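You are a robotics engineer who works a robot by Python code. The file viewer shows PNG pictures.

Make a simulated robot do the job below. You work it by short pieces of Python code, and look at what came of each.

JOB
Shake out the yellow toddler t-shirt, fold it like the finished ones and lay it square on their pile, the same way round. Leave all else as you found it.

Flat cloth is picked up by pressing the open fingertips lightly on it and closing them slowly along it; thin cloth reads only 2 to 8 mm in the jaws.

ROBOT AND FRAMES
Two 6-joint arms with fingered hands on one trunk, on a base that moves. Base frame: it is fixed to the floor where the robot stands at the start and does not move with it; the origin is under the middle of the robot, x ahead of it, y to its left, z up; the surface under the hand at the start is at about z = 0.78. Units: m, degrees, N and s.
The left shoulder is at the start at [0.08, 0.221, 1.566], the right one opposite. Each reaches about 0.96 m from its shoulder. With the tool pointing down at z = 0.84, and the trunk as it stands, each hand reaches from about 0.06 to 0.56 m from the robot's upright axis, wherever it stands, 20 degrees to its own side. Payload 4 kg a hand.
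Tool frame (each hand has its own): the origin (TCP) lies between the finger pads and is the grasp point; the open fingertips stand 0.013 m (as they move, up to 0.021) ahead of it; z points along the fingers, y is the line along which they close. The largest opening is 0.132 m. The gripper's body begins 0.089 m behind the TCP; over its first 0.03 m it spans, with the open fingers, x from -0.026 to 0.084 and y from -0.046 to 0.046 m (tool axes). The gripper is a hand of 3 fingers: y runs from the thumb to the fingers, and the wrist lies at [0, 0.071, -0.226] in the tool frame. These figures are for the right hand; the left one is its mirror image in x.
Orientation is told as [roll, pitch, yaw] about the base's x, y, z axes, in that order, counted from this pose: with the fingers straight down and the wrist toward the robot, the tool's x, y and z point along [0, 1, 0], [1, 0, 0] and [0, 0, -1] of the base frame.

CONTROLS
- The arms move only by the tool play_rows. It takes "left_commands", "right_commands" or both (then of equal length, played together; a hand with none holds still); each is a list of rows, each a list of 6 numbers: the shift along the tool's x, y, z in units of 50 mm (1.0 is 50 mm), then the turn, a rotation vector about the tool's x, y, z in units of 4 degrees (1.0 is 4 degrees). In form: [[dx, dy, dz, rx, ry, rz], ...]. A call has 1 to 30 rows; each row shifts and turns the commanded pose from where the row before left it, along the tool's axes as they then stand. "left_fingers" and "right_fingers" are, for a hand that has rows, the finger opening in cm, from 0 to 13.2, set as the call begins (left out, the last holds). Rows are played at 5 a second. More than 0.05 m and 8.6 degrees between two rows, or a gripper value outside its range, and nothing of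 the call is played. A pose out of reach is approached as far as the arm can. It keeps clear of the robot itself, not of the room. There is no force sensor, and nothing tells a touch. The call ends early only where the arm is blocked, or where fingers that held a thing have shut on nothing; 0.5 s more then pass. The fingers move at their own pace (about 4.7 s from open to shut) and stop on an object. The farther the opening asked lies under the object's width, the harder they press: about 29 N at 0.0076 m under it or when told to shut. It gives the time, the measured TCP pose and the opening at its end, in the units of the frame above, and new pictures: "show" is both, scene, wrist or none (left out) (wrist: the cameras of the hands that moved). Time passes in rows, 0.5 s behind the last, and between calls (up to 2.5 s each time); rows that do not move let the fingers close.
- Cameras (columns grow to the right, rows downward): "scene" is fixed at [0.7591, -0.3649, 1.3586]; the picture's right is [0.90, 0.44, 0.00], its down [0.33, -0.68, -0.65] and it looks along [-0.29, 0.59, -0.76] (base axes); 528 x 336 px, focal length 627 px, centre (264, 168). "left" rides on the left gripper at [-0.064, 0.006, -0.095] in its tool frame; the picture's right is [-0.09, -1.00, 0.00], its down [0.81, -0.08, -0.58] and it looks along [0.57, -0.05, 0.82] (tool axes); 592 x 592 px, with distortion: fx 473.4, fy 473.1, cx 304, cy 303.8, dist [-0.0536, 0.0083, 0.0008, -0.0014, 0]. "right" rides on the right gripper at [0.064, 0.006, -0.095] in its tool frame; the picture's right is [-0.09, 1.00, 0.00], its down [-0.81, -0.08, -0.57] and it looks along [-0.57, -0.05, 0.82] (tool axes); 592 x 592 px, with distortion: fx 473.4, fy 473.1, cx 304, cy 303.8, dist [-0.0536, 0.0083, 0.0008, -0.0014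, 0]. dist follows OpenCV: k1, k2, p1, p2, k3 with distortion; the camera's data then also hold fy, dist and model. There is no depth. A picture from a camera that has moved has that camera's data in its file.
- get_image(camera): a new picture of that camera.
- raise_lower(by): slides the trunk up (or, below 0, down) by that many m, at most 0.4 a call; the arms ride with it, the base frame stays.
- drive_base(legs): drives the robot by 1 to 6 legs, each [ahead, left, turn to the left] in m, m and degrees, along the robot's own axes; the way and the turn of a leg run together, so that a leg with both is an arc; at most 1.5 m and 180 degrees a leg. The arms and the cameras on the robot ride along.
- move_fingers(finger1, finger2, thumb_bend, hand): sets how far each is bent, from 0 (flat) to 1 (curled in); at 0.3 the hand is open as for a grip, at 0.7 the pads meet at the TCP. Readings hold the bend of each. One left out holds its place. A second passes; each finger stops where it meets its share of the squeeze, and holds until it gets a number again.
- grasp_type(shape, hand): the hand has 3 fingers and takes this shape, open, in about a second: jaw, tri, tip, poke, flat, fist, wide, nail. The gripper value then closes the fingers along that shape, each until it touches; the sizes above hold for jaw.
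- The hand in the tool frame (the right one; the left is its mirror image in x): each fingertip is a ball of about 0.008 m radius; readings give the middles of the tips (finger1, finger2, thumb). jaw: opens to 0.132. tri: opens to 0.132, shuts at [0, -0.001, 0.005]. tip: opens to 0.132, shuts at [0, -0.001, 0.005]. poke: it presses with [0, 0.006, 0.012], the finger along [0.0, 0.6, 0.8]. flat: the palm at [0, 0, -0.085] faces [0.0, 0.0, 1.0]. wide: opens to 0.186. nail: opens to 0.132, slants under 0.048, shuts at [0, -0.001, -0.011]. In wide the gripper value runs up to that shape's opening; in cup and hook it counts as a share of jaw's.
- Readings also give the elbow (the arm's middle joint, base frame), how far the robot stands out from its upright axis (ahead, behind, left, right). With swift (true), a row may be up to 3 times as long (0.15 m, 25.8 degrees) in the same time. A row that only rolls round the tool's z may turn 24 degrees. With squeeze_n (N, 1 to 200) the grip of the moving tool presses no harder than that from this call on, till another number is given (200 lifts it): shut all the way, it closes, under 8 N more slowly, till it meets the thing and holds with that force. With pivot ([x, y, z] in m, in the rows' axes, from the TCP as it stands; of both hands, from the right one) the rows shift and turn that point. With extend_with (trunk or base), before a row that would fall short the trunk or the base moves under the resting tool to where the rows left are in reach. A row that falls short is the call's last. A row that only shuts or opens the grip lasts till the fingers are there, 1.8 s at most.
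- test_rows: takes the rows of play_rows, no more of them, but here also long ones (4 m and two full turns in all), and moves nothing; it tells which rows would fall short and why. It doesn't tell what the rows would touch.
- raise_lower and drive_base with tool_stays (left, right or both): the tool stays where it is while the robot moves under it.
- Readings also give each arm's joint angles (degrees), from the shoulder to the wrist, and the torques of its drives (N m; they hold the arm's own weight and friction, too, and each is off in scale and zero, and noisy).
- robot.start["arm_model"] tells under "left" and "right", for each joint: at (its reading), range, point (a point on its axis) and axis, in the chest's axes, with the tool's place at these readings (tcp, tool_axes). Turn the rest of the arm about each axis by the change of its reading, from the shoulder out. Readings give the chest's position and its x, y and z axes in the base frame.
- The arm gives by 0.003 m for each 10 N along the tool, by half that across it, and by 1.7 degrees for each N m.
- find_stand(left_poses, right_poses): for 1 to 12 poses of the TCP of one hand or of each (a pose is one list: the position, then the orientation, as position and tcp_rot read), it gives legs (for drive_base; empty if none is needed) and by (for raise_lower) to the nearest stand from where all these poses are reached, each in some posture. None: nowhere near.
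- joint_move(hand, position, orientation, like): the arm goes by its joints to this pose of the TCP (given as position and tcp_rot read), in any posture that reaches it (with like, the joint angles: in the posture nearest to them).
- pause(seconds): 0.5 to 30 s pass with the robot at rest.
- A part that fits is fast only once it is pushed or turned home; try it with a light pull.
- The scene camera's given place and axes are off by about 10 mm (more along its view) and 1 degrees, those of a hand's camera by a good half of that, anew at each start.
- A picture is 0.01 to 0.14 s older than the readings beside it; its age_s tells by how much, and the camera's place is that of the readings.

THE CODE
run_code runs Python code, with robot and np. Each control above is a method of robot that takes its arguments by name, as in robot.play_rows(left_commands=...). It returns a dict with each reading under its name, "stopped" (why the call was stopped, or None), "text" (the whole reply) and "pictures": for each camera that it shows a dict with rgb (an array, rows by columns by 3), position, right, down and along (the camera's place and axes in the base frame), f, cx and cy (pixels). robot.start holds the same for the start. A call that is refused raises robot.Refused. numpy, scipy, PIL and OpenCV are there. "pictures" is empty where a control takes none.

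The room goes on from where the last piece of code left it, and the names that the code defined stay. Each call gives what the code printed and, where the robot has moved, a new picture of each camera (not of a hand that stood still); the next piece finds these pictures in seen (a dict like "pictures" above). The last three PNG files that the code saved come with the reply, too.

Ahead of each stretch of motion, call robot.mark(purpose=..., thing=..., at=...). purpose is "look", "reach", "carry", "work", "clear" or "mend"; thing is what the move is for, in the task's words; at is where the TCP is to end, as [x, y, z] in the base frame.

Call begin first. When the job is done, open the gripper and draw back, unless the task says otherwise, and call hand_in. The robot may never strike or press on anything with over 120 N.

Request:
begin()

```text
The code runs in /workdir/runs/start0.
t: 0.0
left_position: [0.6002, 0.2215, 0.9465]
left_tcp_rot: [0.0, 0.1, 0.0]
left_opening: 0.1319
left_shape: jaw
left_bend: [0.3, 0.3, 0.3]
left_fingertips: [[-0.0127, 0.074, 0.0049], [0.012, 0.0737, 0.0043], [-0.0003, -0.0746, 0.0031]]
left_joint angles: [0.0, 39.2, 0.0, 35.8, 0.0, -114.9, 0.0]
left_joint torques: [-1.12, 26.47, 0.89, 6.03, -0.08, -0.23, -0.16]
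left_elbow: [0.346, 0.221, 1.299]
right_position: [0.5843, -0.1103, 0.9473]
right_tcp_rot: [0.0, 0.1, 0.0]
right_opening: 0.1319
right_shape: jaw
right_bend: [0.3, 0.3, 0.3]
right_fingertips: [[0.0119, 0.0746, 0.0049], [-0.0128, 0.074, 0.0051], [-0.0005, -0.0751, 0.0043]]
right_joint angles: [-10.9, 37.3, 0.0, 39.4, 7.8, -115.9, 11.8]
right_joint torques: [-0.04, 20.44, -0.51, 6.98, 0.0, -0.62, -0.08]
right_elbow: [0.333, -0.172, 1.291]
trunk travel left (down, up): [-0.818, 0.022]
robot x, y, heading: [0.0015, 0.0018, 0.1]
stands out: [0.73, 0.29, 0.29, 0.3]
chest position: [0.0055, 0.0005, 1.5659]
chest axes: [[1.0, 0.0, -0.0035], [0.0, 1.0, -0.0003], [0.0035, 0.0003, 1.0]]
at 0 s; pictures: scene, right, left
```

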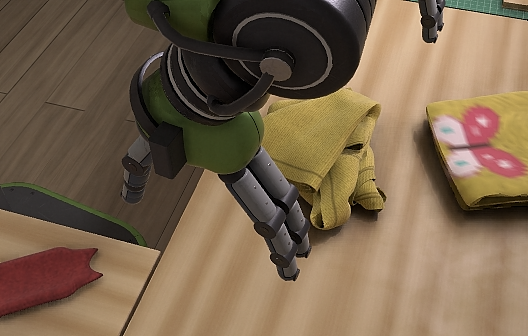

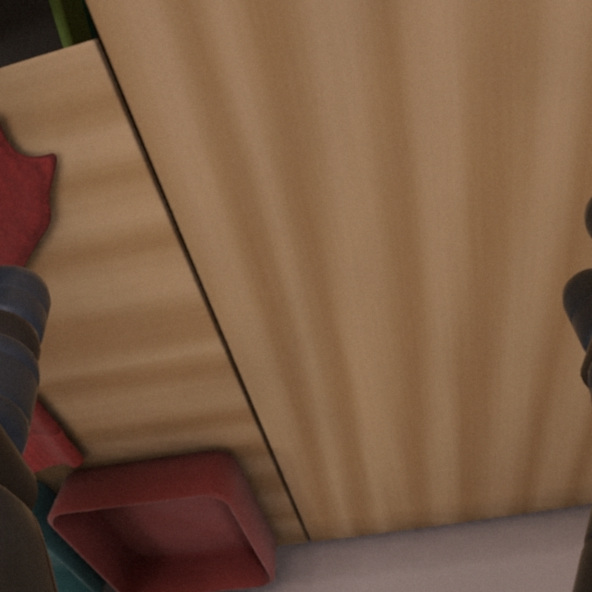

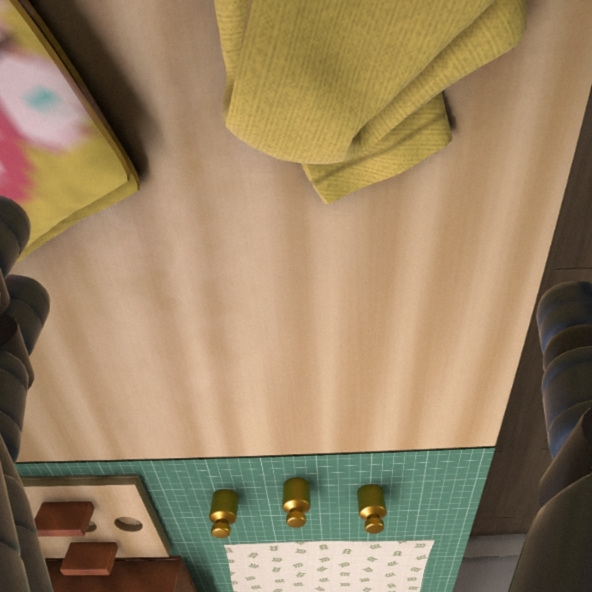

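```python
import numpy as np, cv2, json
from PIL import Image
s=robot.start
print(s.keys())
for k,v in s['pictures'].items():
    print(k,{a:(b if a!='rgb' else b.shape) for a,b in v.items()})
print(s['arm_model'])
print(s.get('text'))
for k,v in s['pictures'].items():
    Image.fromarray(v['rgb']).resize((v['rgb'].shape[1]*2,v['rgb'].shape[0]*2),Image.LANCZOS).save(f'{k}0.png')
import os; print(os.getcwd(), os.listdir('.'))
```

```text
dict_keys(['stopped', 'text', 't', 'left_position', 'left_tcp_rot', 'left_opening', 'left_shape', 'left_bend', 'left_fingertips', 'left_joint angles', 'left_joint torques', 'left_elbow', 'right_position', 'right_tcp_rot', 'right_opening', 'right_shape', 'right_bend', 'right_fingertips', 'right_joint angles', 'right_joint torques', 'right_elbow', 'trunk travel left (down, up)', 'robot x, y, heading', 'stands out', 'chest position', 'chest axes', 'pictures', 'arm_model'])
scene {'position': array([ 0.7591, -0.3649,  1.3586]), 'right': array([0.8982, 0.4397, 0.    ]), 'down': array([ 0.3334, -0.6812, -0.6518]), 'along': array([-0.2865,  0.5854, -0.7584]), 'f': 627.0, 'cx': 264.0, 'cy': 168.0, 'age_s': 0.038, 'rgb': (336, 528, 3)}
right {'position': array([ 0.5908, -0.0473,  1.0426]), 'right': array([ 0.9957, -0.0927, -0.0015]), 'down': array([-0.075 , -0.8151,  0.5745]), 'along': array([-0.0544, -0.5719, -0.8185]), 'f': 473.4, 'cx': 304.0, 'cy': 303.8, 'fy': 473.1, 'dist': array([-0.0536,  0.0083,  0.0008, -0.0014,  0.    ]), 'model': 'radial', 'age_s': 0.037, 'rgb': (592, 592, 3)}
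left {'position': array([0.6065, 0.1584, 1.0408]), 'right': array([-0.9957, -0.0927,  0.0014]), 'down': array([-0.0749,  0.8141,  0.5759]), 'along': array([-0.0545,  0.5734, -0.8176]), 'f': 473.4, 'cx': 304.0, 'cy': 303.8, 'fy': 473.1, 'dist': array([-0.0536,  0.0083,  0.0008, -0.0014,  0.    ]), 'model': 'radial', 'age_s': 0.016, 'rgb': (592, 592, 3)}
{'left': {'at': [0.03, 39.22, 0.0, 35.83, -0.03, -114.94, -0.02], 'range': [[-107.0, 107.0], [-66.0, 124.0], [0.0, 0.0], [2.0, 147.0], [-164.0, 164.0], [-115.0, 115.0], [-172.0, 172.0]], 'point': [[0.0741, 0.2203, 0.1041], [0.0745, 0.2203, 0.0005], [0.1459, 0.2204, -0.0864], [0.3419, 0.2206, -0.2651], [0.4381, 0.2206, -0.3297], [0.663, 0.2208, -0.3889], [0.6183, 0.2208, -0.4427]], 'axis': [[-0.0035, -0.0003, 1.0], [0.0006, -1.0, -0.0003], [0.0, 0.0, 0.0], [0.0006, -1.0, -0.0003], [-0.9671, -0.0006, 0.2546], [0.0004, -1.0, -0.0009], [0.6386, -0.0004, 0.7695]], 'slides': [False, False, False, False, False, False, False], 'tcp': [0.5935, 0.2209, -0.6149], 'tool_axes': [[-0.0002, 1.0, 0.0007], [1.0, 0.0002, 0.0054], [0.0054, 0.0007, -1.0]]}, 'right': {'at': [-10.91, 37.34, 0.0, 39.35, 7.77, -115.86, 11.78], 'range': [[-107.0, 107.0], [-66.0, 124.0], [0.0, 0.0], [2.0, 147.0], [-164.0, 164.0], [-115.0, 115.0], [-172.0, 172.0]], 'point': [[0.0741, -0.2214, 0.1039], [0.0745, -0.2213, 0.0003], [0.1418, -0.2084, -0.0889], [0.3284, -0.1725, -0.2739], [0.4246, -0.154, -0.3356], [0.6471, -0.1111, -0.3884], [0.6024, -0.1111, -0.4422]], 'axis': [[0.0035, 0.0003, -1.0], [0.1893, -0.9819, 0.0004], [0.0, 0.0, 0.0], [0.1893, -0.9819, 0.0004], [0.9564, 0.1843, -0.2267], [0.1575, -0.9788, -0.1313], [-0.6386, 0.0005, -0.7696]], 'slides': [False, False, False, False, False, False, False], 'tcp': [0.5776, -0.1109, -0.6144], 'tool_axes': [[-0.0003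, 1.0, 0.001], [1.0, 0.0003, 0.0055], [0.0055, 0.001, -1.0]]}}
t: 0.0
left_position: [0.6002, 0.2215, 0.9465]
left_tcp_rot: [0.0, 0.1, 0.0]
left_opening: 0.1319
left_shape: jaw
left_bend: [0.3, 0.3, 0.3]
left_fingertips: [[-0.0127, 0.074, 0.0049], [0.012, 0.0737, 0.0043], [-0.0003, -0.0746, 0.0031]]
left_joint angles: [0.0, 39.2, 0.0, 35.8, 0.0, -114.9, 0.0]
left_joint torques: [-1.12, 26.47, 0.89, 6.03, -0.08, -0.23, -0.16]
left_elbow: [0.346, 0.221, 1.299]
right_position: [0.5843, -0.1103, 0.9473]
right_tcp_rot: [0.0, 0.1, 0.0]
right_opening: 0.1319
right_shape: jaw
right_bend: [0.3, 0.3, 0.3]
right_fingertips: [[0.0119, 0.0746, 0.0049], [-0.0128, 0.074, 0.0051], [-0.0005, -0.0751, 0.0043]]
right_joint angles: [-10.9, 37.3, 0.0, 39.4, 7.8, -115.9, 11.8]
right_joint torques: [-0.04, 20.44, -0.51, 6.98, 0.0, -0.62, -0.08]
right_elbow: [0.333, -0.172, 1.291]
trunk travel left (down, up): [-0.818, 0.022]
robot x, y, heading: [0.0015, 0.0018, 0.1]
stands out: [0.73, 0.29, 0.29, 0.3]
chest position: [0.0055, 0.0005, 1.5659]
chest axes: [[1.0, 0.0, -0.0035], [0.0, 1.0, -0.0003], [0.0035, 0.0003, 1.0]]
/workdir/runs/start0 ['now.json', '.link', 'left0.png', '.new', '.mark', '.shown', 'right0.png', 'scene0.png', 'printed.txt', 'pics']
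at 0 s; pictures: scene0.png, right0.png, left0.png
```

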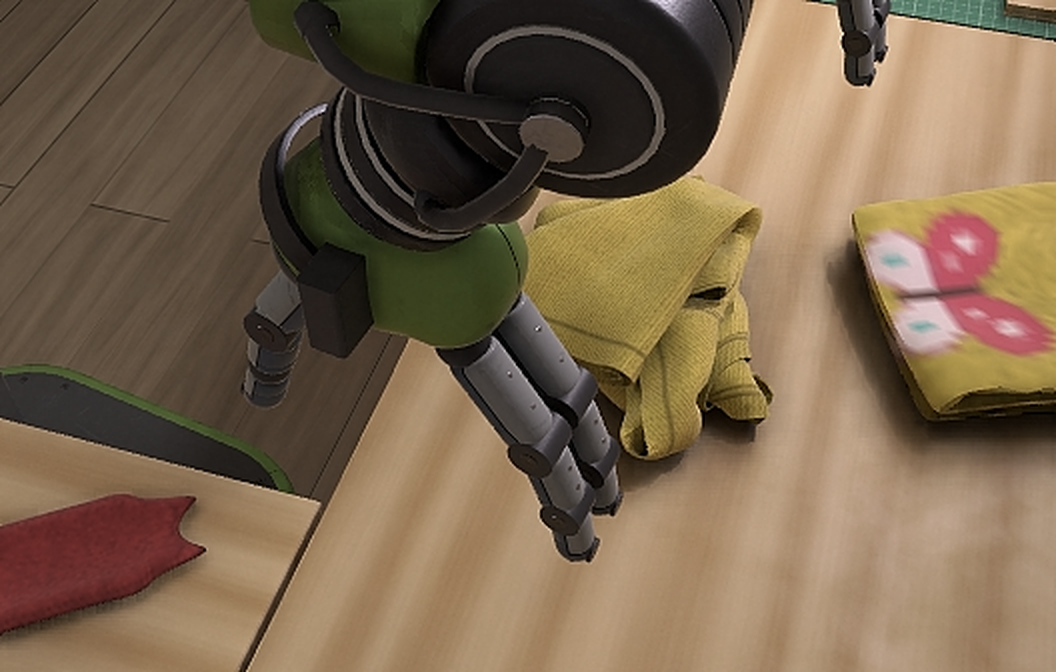

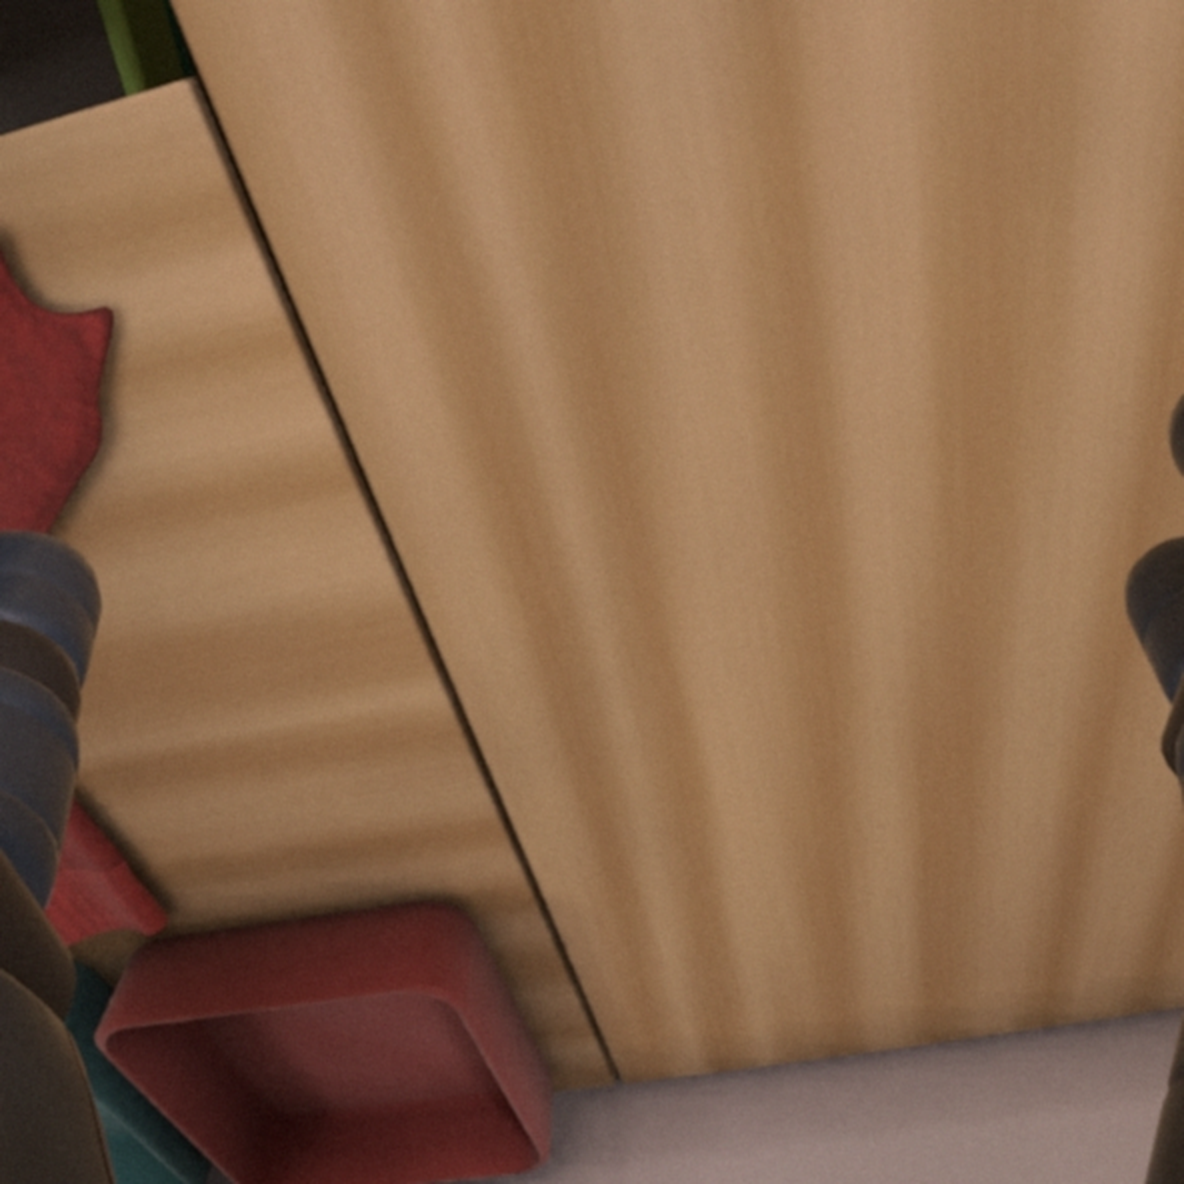

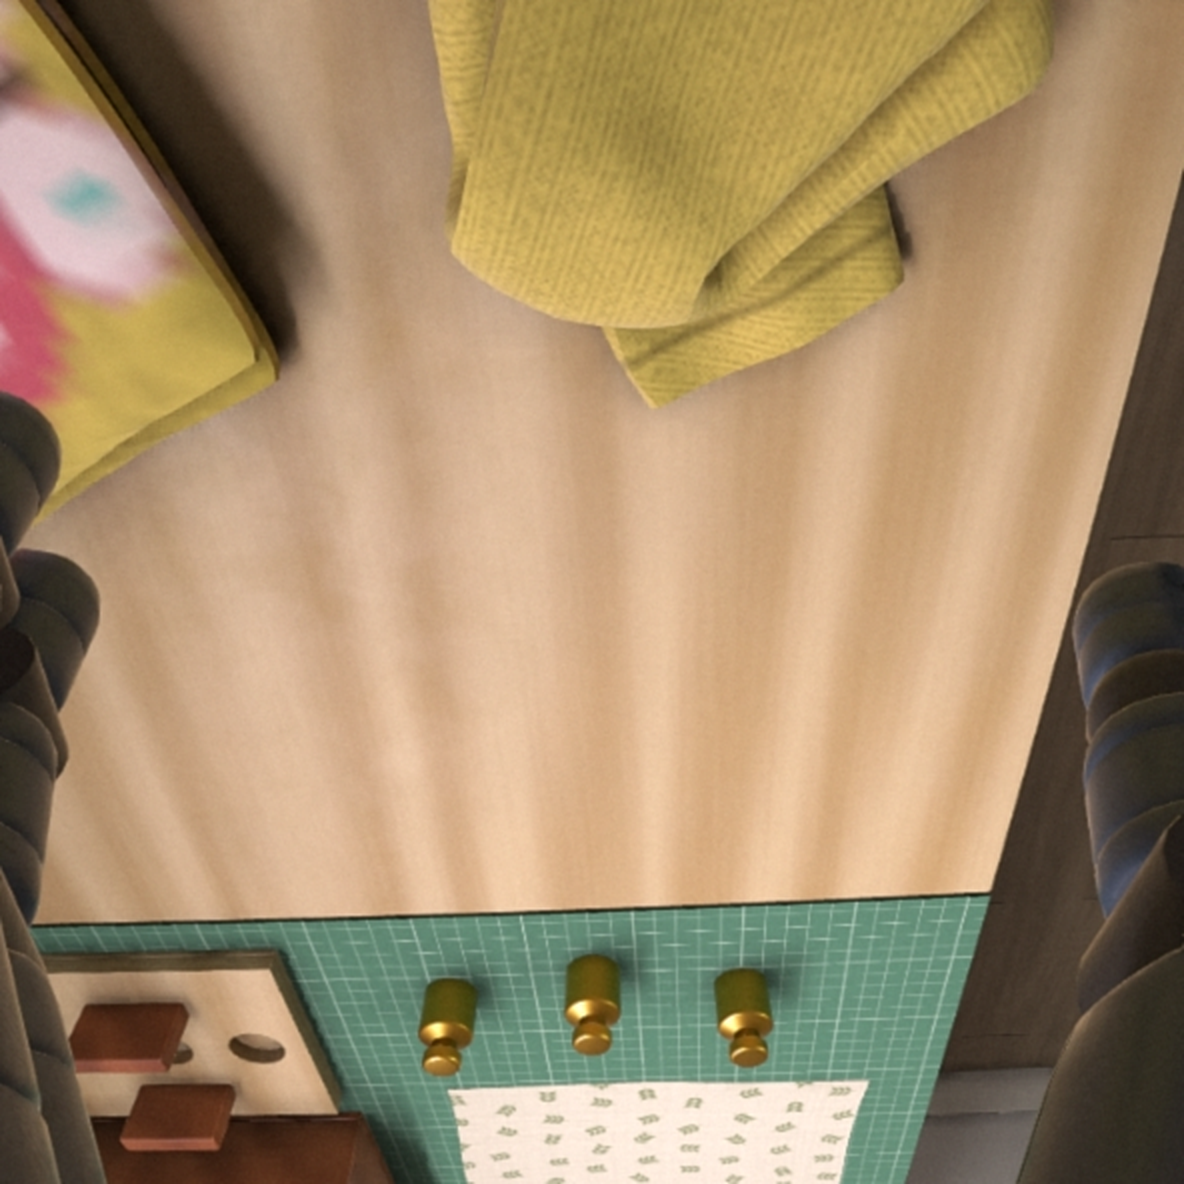

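```python
def proj(cam,P):
    P=np.asarray(P,float); d=P-cam['position']
    x=d@cam['right']; y=d@cam['down']; z=d@cam['along']
    z=np.where(z<1e-3,np.nan,z)
    a=x/z;b=y/z
    if 'dist' in cam:
        k1,k2,p1,p2,k3=cam['dist']; r2=a*a+b*b
        m=1+k1*r2+k2*r2*r2+k3*r2**3
        a,b=a*m+2*p1*a*b+p2*(r2+2*a*a), b*m+p1*(r2+2*b*b)+2*p2*a*b
        a=np.where(r2>1.5,np.nan,a)
    return np.stack([cam['cx']+cam['f']*a, cam['cy']+cam.get('fy',cam['f'])*b],-1)
def ray(cam,u,v):
    if 'dist' in cam:
        K=np.array([[cam['f'],0,cam['cx']],[0,cam['fy'],cam['cy']],[0,0,1]])
        a,b=cv2.undistortPoints(np.array([[[u,v]]],float),K,np.array(cam['dist']))[0,0]
    else:
        a=(u-cam['cx'])/cam['f'];b=(v-cam['cy'])/cam['f']
    d=a*cam['right']+b*cam['down']+cam['along']
    return d/np.linalg.norm(d)
def bp(cam,u,v,z=0.78):
    d=ray(cam,u,v); t=(z-cam['position'][2])/d[2]
    return cam['position']+t*d
def tri(obs):
    A=np.zeros((3,3));b=np.zeros(3)
    for cam,u,v in obs:
        d=ray(cam,u,v);M=np.eye(3)-np.outer(d,d);A+=M;b+=M@cam['position']
    P=np.linalg.solve(A,b)
    return P,[np.round(proj(c,P)-[u,v],1) for c,u,v in obs]
def ortho(cams,z=0.78,xr=(0.2,1.15),yr=(-0.65,0.7),res=0.00125,name='ortho.png',grid=0.1,pts=None):
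    # picture: up=+x, left=+y
    xs=np.arange(xr[1],xr[0],-res); ys=np.arange(yr[1],yr[0],-res)
    X,Y=np.meshgrid(xs,ys,indexing='ij')
    P=np.stack([X,Y,np.full_like(X,z)],-1)
    out=np.zeros(X.shape+(3,),np.uint8)
    for cam in cams:
        uv=proj(cam,P); h,w=cam['rgb'].shape[:2]
        ok=np.isfinite(uv).all(-1)&(uv[...,0]>=0)&(uv[...,0]<=w-1)&(uv[...,1]>=0)&(uv[...,1]<=h-1)
        uv=np.nan_to_num(uv).astype(np.float32)
        im=cv2.remap(np.ascontiguousarray(cam['rgb']),uv[...,0],uv[...,1],cv2.INTER_CUBIC)
        out[ok]=im[ok]
    if grid:
        ov=out.copy()
        for x in np.arange(np.ceil(xr[0]/grid)*grid,xr[1],grid):
            r=int(round((xr[1]-x)/res)); cv2.line(ov,(0,r),(out.shape[1],r),(0,255,255),1)
        for y in np.arange(np.ceil(yr[0]/grid)*grid,yr[1],grid):
            c=int(round((yr[1]-y)/res)); cv2.line(ov,(c,0),(c,out.shape[0]),(0,255,255),1)
        out=cv2.addWeighted(ov,0.3,out,0.7,0)
        for x in np.arange(np.ceil(xr[0]/grid)*grid,xr[1],grid):
            r=int(round((xr[1]-x)/res)); cv2.putText(out,f'{x:.2f}',(2,r-2),0,0.45,(255,255,255),1)
        for y in np.arange(np.ceil(yr[0]/grid)*grid,yr[1],grid):
            c=int(round((yr[1]-y)/res)); cv2.putText(out,f'{y:.2f}',(c+2,12),0,0.45,(255,255,255),1)
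    if pts is not None:
        for p in pts:
            cv2.circle(out,(int(round((yr[1]-p[1])/res)),int(round((xr[1]-p[0])/res))),4,(255,0,0),1)
    if name: Image.fromarray(out).save(name)
    return out
P0=s['pictures']
ortho([P0['right'],P0['left'],P0['scene']],name='o1.png')
ortho([P0['scene'],P0['right'],P0['left']],name='o2.png');
```

```text
at 0 s; pictures: o1.png, o2.png
```

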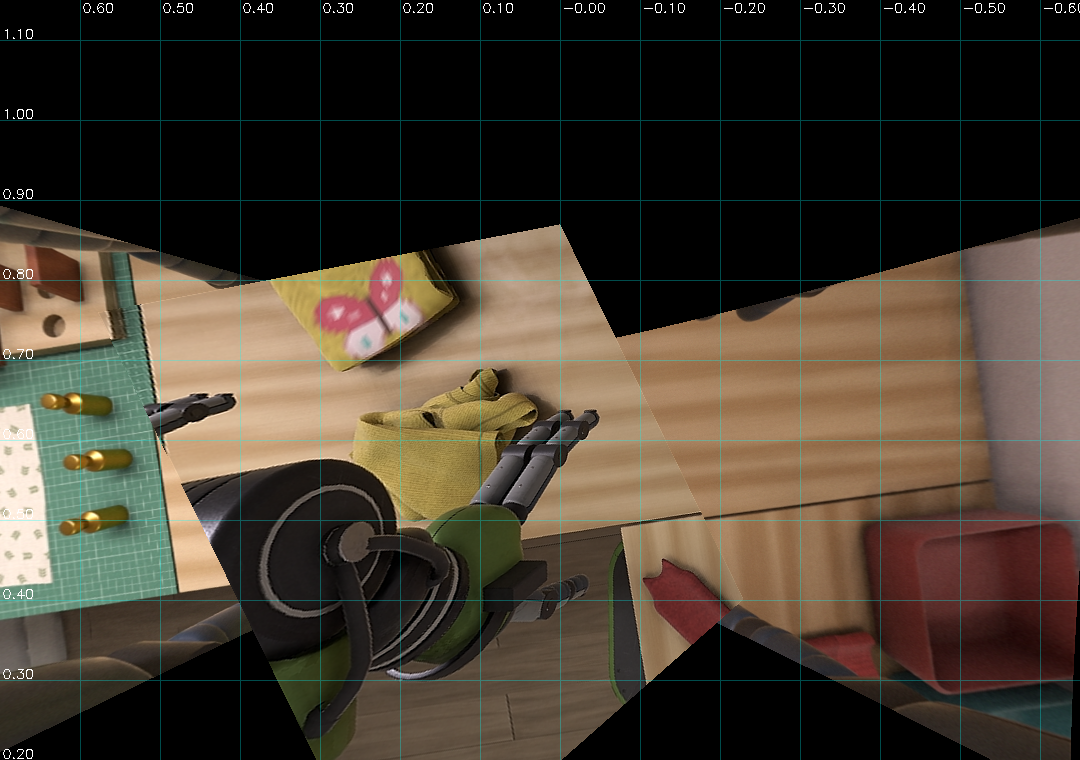

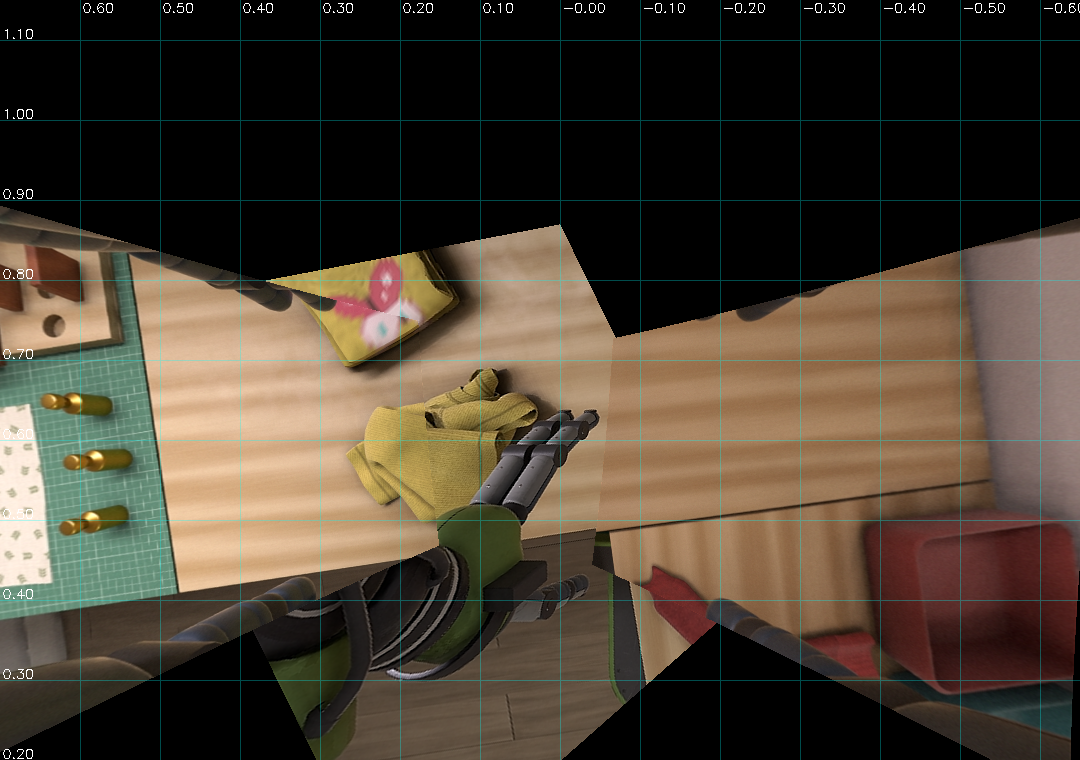

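```python
from scipy.spatial.transform import Rotation as Rot, Slerp
def crop(cam,box,k=4,name='crop.png',gamma=1.0):
    im=Image.fromarray(cam['rgb']).crop(box)
    im=im.resize((im.width*k,im.height*k),Image.BICUBIC)
    if gamma!=1: im=Image.fromarray((255*(np.asarray(im)/255.)**gamma).astype(np.uint8))
    im.save(name); return im
crop(P0['scene'],(240,70,410,250),6,'c1.png')
crop(P0['scene'],(400,70,528,230),6,'c2.png')
R0=np.array([[0,1,0],[1,0,0],[0,0,-1.]])
def RR(rpy): return Rot.from_euler('xyz',rpy,degrees=True).as_matrix()@R0
def rpy_of(R): return Rot.from_matrix(R@R0.T).as_euler('xyz',degrees=True)
AM=s['arm_model']
def fk(h,q):
    m=AM[h]; T=np.eye(4); pts=[]
    for i in range(7):
        ax=np.array(m['axis'][i]); p=np.array(m['point'][i])
        pts.append((T@np.r_[p,1])[:3])
        if np.linalg.norm(ax)<.5: continue
        R=Rot.from_rotvec(ax/np.linalg.norm(ax)*np.radians(q[i]-m['at'][i])).as_matrix()
        A=np.eye(4);A[:3,:3]=R;A[:3,3]=p-R@p;T=T@A
    return T[:3,:3]@np.array(m['tcp'])+T[:3,3], T[:3,:3]@np.array(m['tool_axes']).T, np.array(pts)
from scipy.optimize import least_squares
IDX=[0,1,3,4,5,6]
def ik(h,p,R,q0,chest,cax=np.eye(3)):
    pc=cax@(np.array(p)-chest); Rc=cax@R
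    rg=np.array(AM[h]['range'])[IDX]
    def f(x):
        q=np.zeros(7);q[IDX]=x
        pp,RRr,_=fk(h,q)
        return np.r_[(pp-pc),0.2*Rot.from_matrix(RRr@Rc.T).as_rotvec()]
    x0=np.clip(np.array(q0,float)[IDX],rg[:,0]+.01,rg[:,1]-.01)
    r=least_squares(f,x0,bounds=(rg[:,0],rg[:,1]),x_scale=100,max_nfev=60)
    q=np.zeros(7);q[IDX]=r.x
    return q,np.linalg.norm(r.fun)
print(fk('left',AM['left']['at']))
# pile corner triangulation
print(tri([(P0['scene'],427,107),(P0['left'],127,180)]))
for uv in [(160,250),(0,210),(122,335)]: print(bp(P0['scene'],*uv))
for uv in [(97,39),(0,67),(310,540),(88,0),(591,505)]: print(bp(P0['right'],*uv))
for uv in [(495,446),(591,88),(20,462)]: print(bp(P0['left'],*uv))
print(tri([(P0['scene'],160,250),(P0['right'],97,39)]))
print(tri([(P0['scene'],98,248),(P0['right'],55,155)]))
```

```text
(array([ 0.5935,  0.2209, -0.6149]), array([[-2.0e-04,  1.0e+00,  5.4e-03],
       [ 1.0e+00,  2.0e-04,  7.0e-04],
       [ 7.0e-04,  5.4e-03, -1.0e+00]]), array([[ 7.410e-02,  2.203e-01,  1.041e-01],
       [ 7.450e-02,  2.203e-01,  5.000e-04],
       [ 1.459e-01,  2.204e-01, -8.640e-02],
       [ 3.419e-01,  2.206e-01, -2.651e-01],
       [ 4.381e-01,  2.206e-01, -3.297e-01],
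       [ 6.630e-01,  2.208e-01, -3.889e-01],
       [ 6.183e-01,  2.208e-01, -4.427e-01]]))
(array([0.69103988, 0.25630587, 0.79638708]), [array([ 1.2, -0.5]), array([ 2.4, -1.6])])
[ 0.49033424 -0.07453198  0.78      ]
[ 0.29570964 -0.10907118  0.78      ]
[ 0.51008009 -0.17593557  0.78      ]
[ 0.48617845 -0.06141217  0.78      ]
[ 0.43170962 -0.06806478  0.78      ]
[ 0.55144621 -0.53698814  0.78      ]
[ 0.48725407 -0.04453858  0.78      ]
[ 0.83842635 -0.50348175  0.78      ]
[0.4092902  0.47686672 0.78      ]
[0.45222501 0.18979754 0.78      ]
[0.82883394 0.53937193 0.78      ]
(array([ 0.47800461, -0.06253223,  0.7562735 ]), [array([-0.9, -0.5]), array([ 2.2, -0.6])])
(array([ 0.44581922, -0.11183967,  0.7981512 ]), [array([5.1, 3.7]), array([-12.8,   3.2])])
at 0 s; pictures: c1.png, c2.png
```

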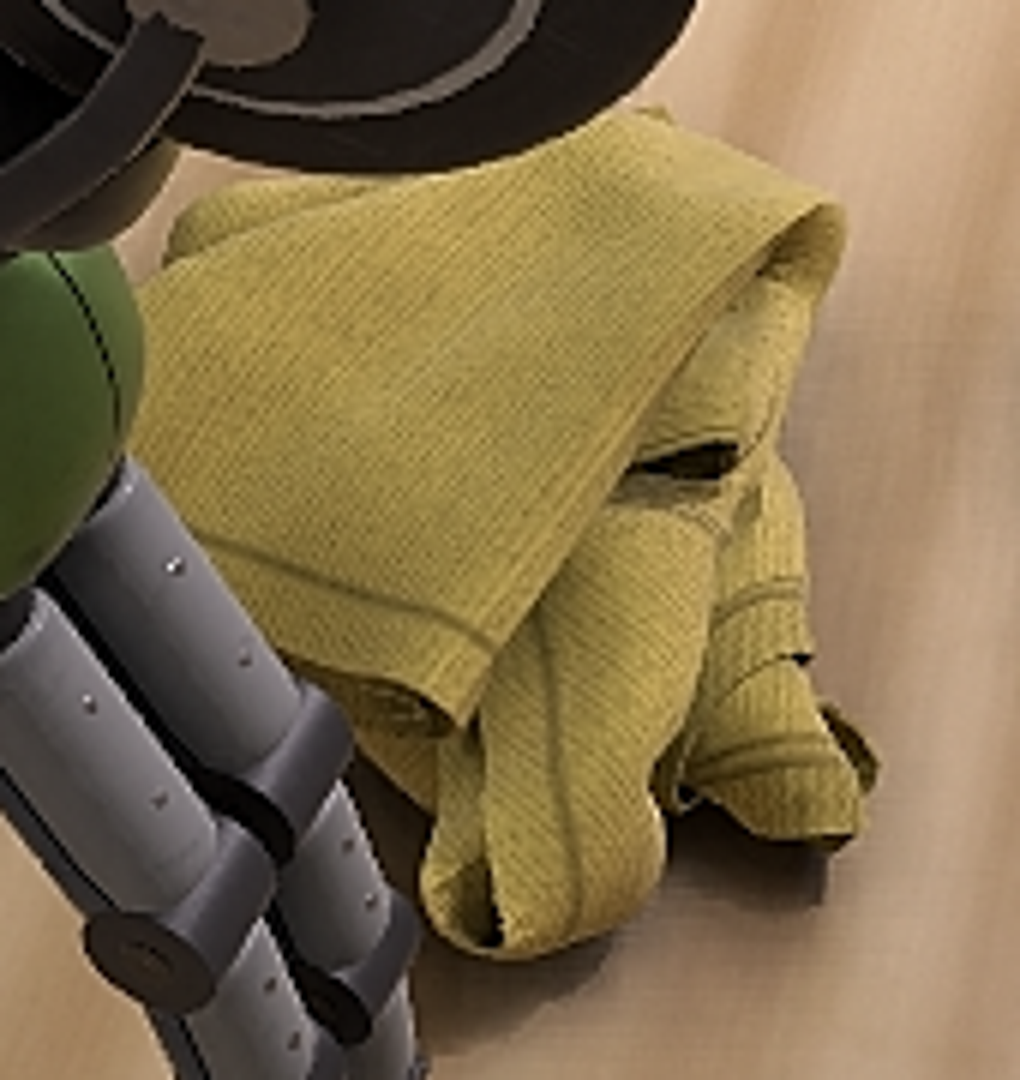

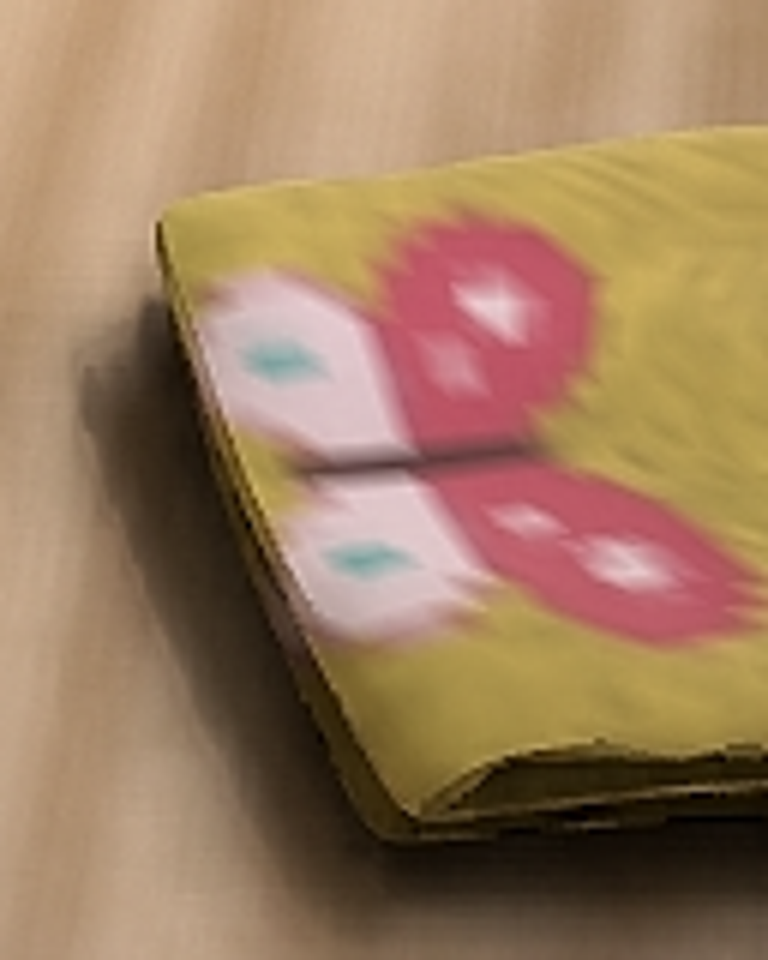

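```python
L1=np.hypot(0.3419-0.0745,-0.2651-0.0005); L2=np.hypot(0.663-0.3419,-0.3889+0.2651)
print(L1,L2, np.degrees(np.arctan2(0.3419-0.0745,0.2656)), np.degrees(np.arctan2(0.663-0.3419,0.3889-0.2651)))
for h in ['left','right']:
    m=AM[h]; A=np.array(m['tool_axes'])
    print(h,'wrist in tool',A@(np.array(m['point'][5])-m['tcp']),'ax7 in tool',A@np.array(m['axis'][6]))
# zero-pose data
for h in ['left','right']:
    p,R,pts=fk(h,[0]*7); print(h,p.round(3),R.round(3),pts.round(3),sep='\n')
```

```text
0.3768900635463875 0.34413899808071746 45.19349345413781 68.91587109320376
left wrist in tool [ 4.4300000e-05  7.0720380e-02 -2.2562477e-01] ax7 in tool [ 1.0930000e-05  6.4275522e-01 -7.6605184e-01]
right wrist in tool [ 5.1500000e-06  7.0742940e-02 -2.2561795e-01] ax7 in tool [-7.8020000e-05 -6.4283265e-01  7.6608820e-01]
left
[ 0.169  0.221 -0.934]
[[-0.     0.764  0.645]
 [ 1.    -0.     0.   ]
 [ 0.     0.645 -0.764]]
[[ 0.074  0.22   0.104]
 [ 0.074  0.22   0.   ]
 [ 0.075  0.22  -0.112]
 [ 0.114  0.22  -0.374]
 [ 0.076  0.22  -0.484]
 [ 0.077  0.221 -0.717]
 [ 0.077  0.221 -0.786]]
right
[ 0.169 -0.221 -0.935]
[[ 0.     0.764  0.646]
 [ 1.    -0.     0.   ]
 [ 0.     0.646 -0.764]]
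[[ 0.074 -0.221  0.104]
 [ 0.075 -0.221  0.   ]
 [ 0.075 -0.221 -0.112]
 [ 0.114 -0.221 -0.375]
 [ 0.076 -0.221 -0.484]
 [ 0.077 -0.221 -0.717]
 [ 0.077 -0.221 -0.787]]
at 0 s; pictures: none, as the robot has not moved
```

```python
RZ0=np.array([[0,.766,.643],[1,0,0],[0,.643,-.766]])
WT=np.array([0,0.0707,-0.2256])
def Rz(a): return Rot.from_euler('z',a,degrees=True).as_matrix()
def Ry(a): return Rot.from_euler('y',a,degrees=True).as_matrix()
def Rx(a): return Rot.from_euler('x',a,degrees=True).as_matrix()
def wrap(a): return (a+180)%360-180
def aik(h,p,R,base=(0,0,0),cz=1.566):
    """returns list of (q, margin) for the two wrist branches; base=(x,y,heading)"""
    sg=1 if h=='left' else -1
    B=Rz(base[2]); pc=B.T@(np.array(p,float)-[base[0]+0.004,base[1],cz]); Rc=B.T@R
    W=pc+Rc@WT-np.array([0.0745,sg*0.221,0])
    a=np.degrees(np.arctan2(W[1],W[0])); r=np.hypot(W[0],W[1]); D=np.hypot(r,W[2])
    if D>L1+L2-1e-4: return [(None,-(D-L1-L2)*100-1)]
    e=np.degrees(np.arccos(np.clip((D*D-L1*L1-L2*L2)/(2*L1*L2),-1,1)))
    u=np.degrees(np.arctan2(r,-W[2]))-np.degrees(np.arctan2(L2*np.sin(np.radians(e)),L1+L2*np.cos(np.radians(e))))
    q2=u-5.97; q4=e+12.11
    Rr=(Rz(a)@Ry(-(q2+q4))).T@Rc@RZ0.T
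    z1,y,z2=Rot.from_matrix(Rr).as_euler('ZYZ',degrees=True)
    out=[]
    for (A,Bb,C) in [(z1,-y,z2),(wrap(z1+180),y,wrap(z2+180))]:
        q=np.array([sg*a,q2,0,q4,sg*A,Bb,sg*C])
        rg=np.array(AM[h]['range'])
        mg=np.minimum(q-rg[:,0],rg[:,1]-q)[IDX].min()
        out.append((q,mg))
    return out
print(aik('left',s['left_position'],RR(s['left_tcp_rot']))[0],aik('right',s['right_position'],RR(s['right_tcp_rot']))[0])
import warnings; warnings.filterwarnings('ignore')
for cz in [1.40,1.28,1.18]:
  for yaw in [-45,-90,-135]:
    print('cz',cz,'yaw',yaw)
    for y in [0.2,0.05,-0.1,-0.25,-0.4]:
        ok=[x for x in np.arange(0.3,1.0,0.01) if aik('right',[x,y,0.785],RR([0,0,yaw]),cz=cz)[0][1]>1]
        print('  y',y,(round(min(ok),2),round(max(ok),2)) if ok else None,end=';')
    print()
```

```text
(array([ 4.83269069e-02,  4.16526897e+01,  0.00000000e+00,  3.04832709e+01,
       -3.36396751e-02, -1.12246905e+02, -4.96962708e-02]), np.float64(2.753095160560733)) (array([ -10.86243524,   39.37554282,    0.        ,   34.86900644,
          7.61723805, -113.65866591,   11.42084585]), np.float64(1.3413340912595544))
cz 1.4 yaw -45
  y 0.2 (np.float64(0.3), np.float64(0.5));  y 0.05 (np.float64(0.3), np.float64(0.59));  y -0.1 (np.float64(0.3), np.float64(0.63));  y -0.25 (np.float64(0.58), np.float64(0.63));  y -0.4 (np.float64(0.57), np.float64(0.59));
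cz 1.4 yaw -90
  y 0.2 (np.float64(0.3), np.float64(0.57));  y 0.05 (np.float64(0.3), np.float64(0.65));  y -0.1 (np.float64(0.3), np.float64(0.68));  y -0.25 (np.float64(0.3), np.float64(0.67));  y -0.4 (np.float64(0.43), np.float64(0.63));
cz 1.4 yaw -135
  y 0.2 (np.float64(0.3), np.float64(0.6));  y 0.05 (np.float64(0.42), np.float64(0.69));  y -0.1 (np.float64(0.3), np.float64(0.73));  y -0.25 (np.float64(0.3), np.float64(0.73));  y -0.4 (np.float64(0.3), np.float64(0.69));
cz 1.28 yaw -45
  y 0.2 (np.float64(0.3), np.float64(0.58));  y 0.05 (np.float64(0.3), np.float64(0.65));  y -0.1 (np.float64(0.67), np.float64(0.69));  y -0.25 (np.float64(0.69), np.float64(0.69));  y -0.4 None;
cz 1.28 yaw -90
  y 0.2 (np.float64(0.3), np.float64(0.64));  y 0.05 (np.float64(0.3), np.float64(0.71));  y -0.1 (np.float64(0.3), np.float64(0.74));  y -0.25 (np.float64(0.52), np.float64(0.73));  y -0.4 (np.float64(0.61), np.float64(0.69));
cz 1.28 yaw -135
  y 0.2 (np.float64(0.3), np.float64(0.68));  y 0.05 (np.float64(0.44), np.float64(0.75));  y -0.1 (np.float64(0.3), np.float64(0.79));  y -0.25 (np.float64(0.3), np.float64(0.79));  y -0.4 (np.float64(0.3), np.float64(0.75));
cz 1.18 yaw -45
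  y 0.2 (np.float64(0.3), np.float64(0.62));  y 0.05 (np.float64(0.66), np.float64(0.69));  y -0.1 (np.float64(0.72), np.float64(0.72));  y -0.25 None;  y -0.4 None;
cz 1.18 yaw -90
  y 0.2 (np.float64(0.3), np.float64(0.68));  y 0.05 (np.float64(0.3), np.float64(0.75));  y -0.1 (np.float64(0.52), np.float64(0.77));  y -0.25 (np.float64(0.66), np.float64(0.77));  y -0.4 (np.float64(0.69), np.float64(0.73));
cz 1.18 yaw -135
  y 0.2 (np.float64(0.3), np.float64(0.72));  y 0.05 (np.float64(0.47), np.float64(0.79));  y -0.1 (np.float64(0.35), np.float64(0.82));  y -0.25 (np.float64(0.35), np.float64(0.82));  y -0.4 (np.float64(0.46), np.float64(0.79));
at 0 s; pictures: none, as the robot has not moved
```

```python
from scipy.interpolate import CubicSpline, PchipInterpolator
from scipy.spatial.transform import RotationSpline
ST={'r':s}
CMD={h:(np.array(s[h+'_position'],float),RR(s[h+'_tcp_rot'])) for h in ['left','right']}
def asR(o): 
    o=np.asarray(o,float); return o if o.shape==(3,3) else RR(o)
def sync(r=None,hands=('left','right')):
    r=r or ST['r']
    for h in hands: CMD[h]=(np.array(r[h+'_position'],float),RR(r[h+'_tcp_rot']))
def seglen(p0,Ra,p1,Rb,v,w):
    return max(np.linalg.norm(p1-p0)/v, np.degrees(Rot.from_matrix(Rb@Ra.T).magnitude())/w, 1e-3)
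def plan(left=None,right=None,v=0.2,w=38,ease=True,lin=False,n=None):
    """waypoints [(p,rpy or R),...]; both lists of equal length. returns dict hand->list of poses"""
    W={h:[CMD[h]]+[(np.array(p,float),asR(o)) for p,o in x] for h,x in (('left',left),('right',right)) if x}
    m=len(next(iter(W.values())))
    vs=np.broadcast_to(v,(m-1,))
    T=np.r_[0,np.cumsum([max(seglen(*W[h][i],*W[h][i+1],vs[i],w) for h in W) for i in range(m-1)])]
    N=n or max(1,int(np.ceil(T[-1]*5+(1 if ease else 0))))
    while True:
        if ease and N>=4:
            sp=np.ones(N); sp[0]=sp[-1]=0.5
        else: sp=np.ones(N)
        ts=np.cumsum(sp)/sp.sum()*T[-1]; ts=np.minimum(ts,T[-1])
        out={}
        for h in W:
            P=np.array([a for a,b in W[h]])
            ps=np.stack([np.interp(ts,T,P[:,k]) for k in range(3)],1) if (lin or m==2) else PchipInterpolator(T,P)(ts)
            Rs=Slerp(T,Rot.from_matrix([b for a,b in W[h]]))(ts).as_matrix()
            out[h]=list(zip(ps,Rs))
        if all(np.linalg.norm(r_[:3])<0.99 and np.linalg.norm(r_[3:])*4<8.5 for h in out for r_ in np.array(rows_of(CMD[h],out[h]))): return out
        N+=1
def rows_of(start,poses):
    p,R=start; rows=[]
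    for q,Q in poses:
        rows.append([float(x) for x in np.r_[R.T@(q-p)/0.05, np.degrees(Rot.from_matrix(R.T@Q).as_rotvec())/4]]); p,R=q,Q
    return rows
def basepose(r=None):
    r=r or ST['r']; return tuple(r['robot x, y, heading']), r['chest position'][2]
def check(pl,base=None,cz=None,verbose=True):
    b,c=basepose(); base=base or b; cz=cz or c; worst=99
    for h in pl:
        res=[aik(h,p,R,base,cz)[0] for p,R in pl[h]]
        mg=[m for q,m in res]; i=int(np.argmin(mg)); worst=min(worst,mg[i])
        if verbose: print(h,len(mg),'rows; min margin %.1f at %d'%(mg[i],i),None if res[i][0] is None else res[i][0].round(0),'end',None if res[-1][0] is None else res[-1][0].round(0))
    return worst
def report(r):
    ST['r']=r
    print('t',r['t'],'stopped',r['stopped'],'base',r['robot x, y, heading'],'cz',r['chest position'][2])
    for h in ['left','right']:
        print(' ',h,r[h+'_position'],r[h+'_tcp_rot'],'open',r[h+'_opening'],'err mm',((np.array(r[h+'_position'])-CMD[h][0])*1000).round(1),'q',r[h+'_joint angles'])
PICS=[]
def play(pl,lf=None,rf=None,show='none',quiet=False,**kw):
    N=len(next(iter(pl.values()))); r=None
    for i in range(0,N,30):
        a={}
        for h in pl: a[h+'_commands']=rows_of(CMD[h],pl[h][i:i+30])
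        if lf is not None and 'left' in pl: a['left_fingers']=lf
        if rf is not None and 'right' in pl: a['right_fingers']=rf
        r=robot.play_rows(show=show if i+30>=N else 'none',**a,**kw)
        for h in pl: CMD[h]=pl[h][i:i+30][-1]
        ST['r']=r
        if r['stopped']: 
            print('STOPPED',r['stopped']); report(r); sync(r,tuple(pl)); return r
    if r.get('pictures'): PICS.append(r['pictures'])
    if not quiet: report(r)
    return r
def test(pl,**kw):
    a={h+'_commands':rows_of(CMD[h],pl[h][:30]) for h in pl}
    print(robot.test_rows(**a,**kw)['text'])
def snap(*cams):
    out={}
    for c in cams or ('scene','left','right'): out[c]=robot.get_image(camera=c)['pictures'][c]
    PICS.append(out); return out
def big(cam,name,k=2,gamma=1.0):
    return crop(cam,(0,0,cam['rgb'].shape[1],cam['rgb'].shape[0]),k,name,gamma)
pl=plan(left=[([0.52,0.24,1.04],[0,0,-90])],right=[([0.55,-0.30,1.00],[0,0,-90])])
check(pl); test(pl)
```

```text
left 13 rows; min margin -7.5 at 4 [  -4.   28.    0.   61.  -23. -122.  -37.] end [  -7.   10.    0.   96.  -42. -107.  -96.]
right 13 rows; min margin -3.8 at 3 [  -2.   30.    0.   54.   21. -119.   33.] end [  18.   17.    0.   80.   40. -107.   81.]
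left hand would fall short: row 2, 3, 4, 5, 6, 7, 8, 9, 10, 11, 12, 13 (row 2: joint 5 at its end (1 is at the shoulder); short by 0.01 m and 7.0 degrees; another posture of the arm reaches the last pose; with extend_with the robot looks for a place from which the rows are in reach)
right hand would fall short: row 1, 2, 3, 4 (row 1: joint 5 at its end (1 is at the shoulder); short by 0.006 m and 2.0 degrees; another posture of the arm reaches the last pose; with extend_with the robot looks for a place from which the rows are in reach)
left fingertips at the last pose, as now bent (base frame): [[0.506, 0.166, 1.037], [0.53, 0.166, 1.037], [0.518, 0.315, 1.038]]
right fingertips at the last pose, as now bent (base frame): [[0.56, -0.375, 0.996], [0.536, -0.375, 0.996], [0.548, -0.226, 0.997]]
at 0 s; pictures: scene
```

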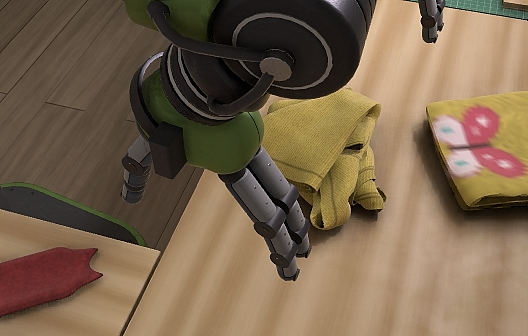

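```python
def OR(yaw,tilt=0,az=0): return Rz(az)@Ry(-tilt)@Rz(yaw)@R0
_aik0=aik
def aik(h,p,R,base=(0,0,0),cz=1.566):
    return _aik0(h,np.array(p,float)+Rz(base[2])@[-0.001,0,0.0045],R,base,cz)
print(aik('left',s['left_position'],RR(s['left_tcp_rot']))[0][0].round(1),aik('right',s['right_position'],RR(s['right_tcp_rot']))[0][0].round(1))
pl=plan(left=[([0.72,0.22,1.13],OR(90,35))],right=[([0.58,-0.28,1.03],OR(-90,18))])
check(pl); test(pl)
```

```text
[ 0.000e+00  4.050e+01  0.000e+00  3.350e+01 -0.000e+00 -1.141e+02
 -1.000e-01] [ -10.9   38.4    0.    37.4    7.7 -115.2   11.7]
left 14 rows; min margin -3.0 at 2 [   3.   36.    0.   49.   14. -118.   14.] end [  7.  23.   0.  88.  44. -84.  75.]
right 14 rows; min margin -4.0 at 2 [  -5.   30.    0.   55.   18. -119.   25.] end [ 17.  11.   0.  93.  44. -98.  75.]
left hand would fall short: row 2, 3, 4 (row 2: joint 5 at its end (1 is at the shoulder); short by 0.015 m and 6.0 degrees; another posture of the arm reaches the last pose; with extend_with the robot looks for a place from which the rows are in reach)
right hand would fall short: row 1, 2, 3, 4, 5 (row 1: joint 5 at its end (1 is at the shoulder); short by 0.005 m and 2.0 degrees; another posture of the arm reaches the last pose; with extend_with the robot looks for a place from which the rows are in reach)
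left fingertips at the last pose, as now bent (base frame): [[0.731, 0.294, 1.134], [0.711, 0.294, 1.121], [0.72, 0.145, 1.128]]
right fingertips at the last pose, as now bent (base frame): [[0.591, -0.354, 1.03], [0.569, -0.354, 1.023], [0.58, -0.205, 1.027]]
at 0 s; pictures: scene
```

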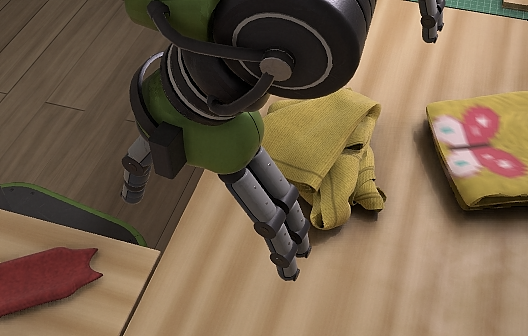

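```python
pl=plan(left=[([0.64,0.22,0.975],OR(12,16)),([0.72,0.22,1.13],OR(90,35))],right=[([0.615,-0.14,0.965],OR(-12,15)),([0.58,-0.28,1.03],OR(-90,18))])
check(pl)
t=robot.test_rows(left_commands=rows_of(CMD['left'],pl['left']),right_commands=rows_of(CMD['right'],pl['right']))['text']; print(t)
if 'fall short' not in t:
    robot.mark(purpose='look',thing='the yellow t-shirt and the pile of finished ones',at=[0.72,0.22,1.13])
    r=play(pl,show='both'); A=r['pictures']
    big(A['left'],'a.png'); ortho([A['right'],A['scene'],A['left']],name='o1.png',xr=(0.0,1.15))
```

```text
left 15 rows; min margin 0.2 at 0 [   0.   38.    0.   40.    2. -115.    2.] end [  7.  23.   0.  88.  44. -84.  75.]
right 15 rows; min margin -0.7 at 0 [ -10.   36.    0.   44.    8. -116.   13.] end [ 17.  11.   0.  93.  44. -98.  75.]
every row is in reach
left fingertips at the last pose, as now bent (base frame): [[0.731, 0.294, 1.134], [0.711, 0.294, 1.12], [0.72, 0.145, 1.128]]
right fingertips at the last pose, as now bent (base frame): [[0.591, -0.355, 1.03], [0.568, -0.355, 1.023], [0.579, -0.206, 1.027]]
t 4.5 stopped None base [0.0015, 0.0018, 0.1] cz 1.5659
  left [0.7177, 0.2194, 1.1317] [-34.8, 0.1, 90.1] open 0.1319 err mm [-2.3 -0.6  1.7] q [7.8, 22.2, 0.0, 88.5, 44.5, -84.0, 75.4]
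  right [0.5778, -0.2808, 1.031] [18.0, 0.0, -89.8] open 0.1319 err mm [-2.2 -0.8  1. ] q [17.1, 10.1, 0.0, 93.5, 43.7, -97.8, 74.5]
at 5 s; pictures: scene, right, left, a.png, o1.png
```

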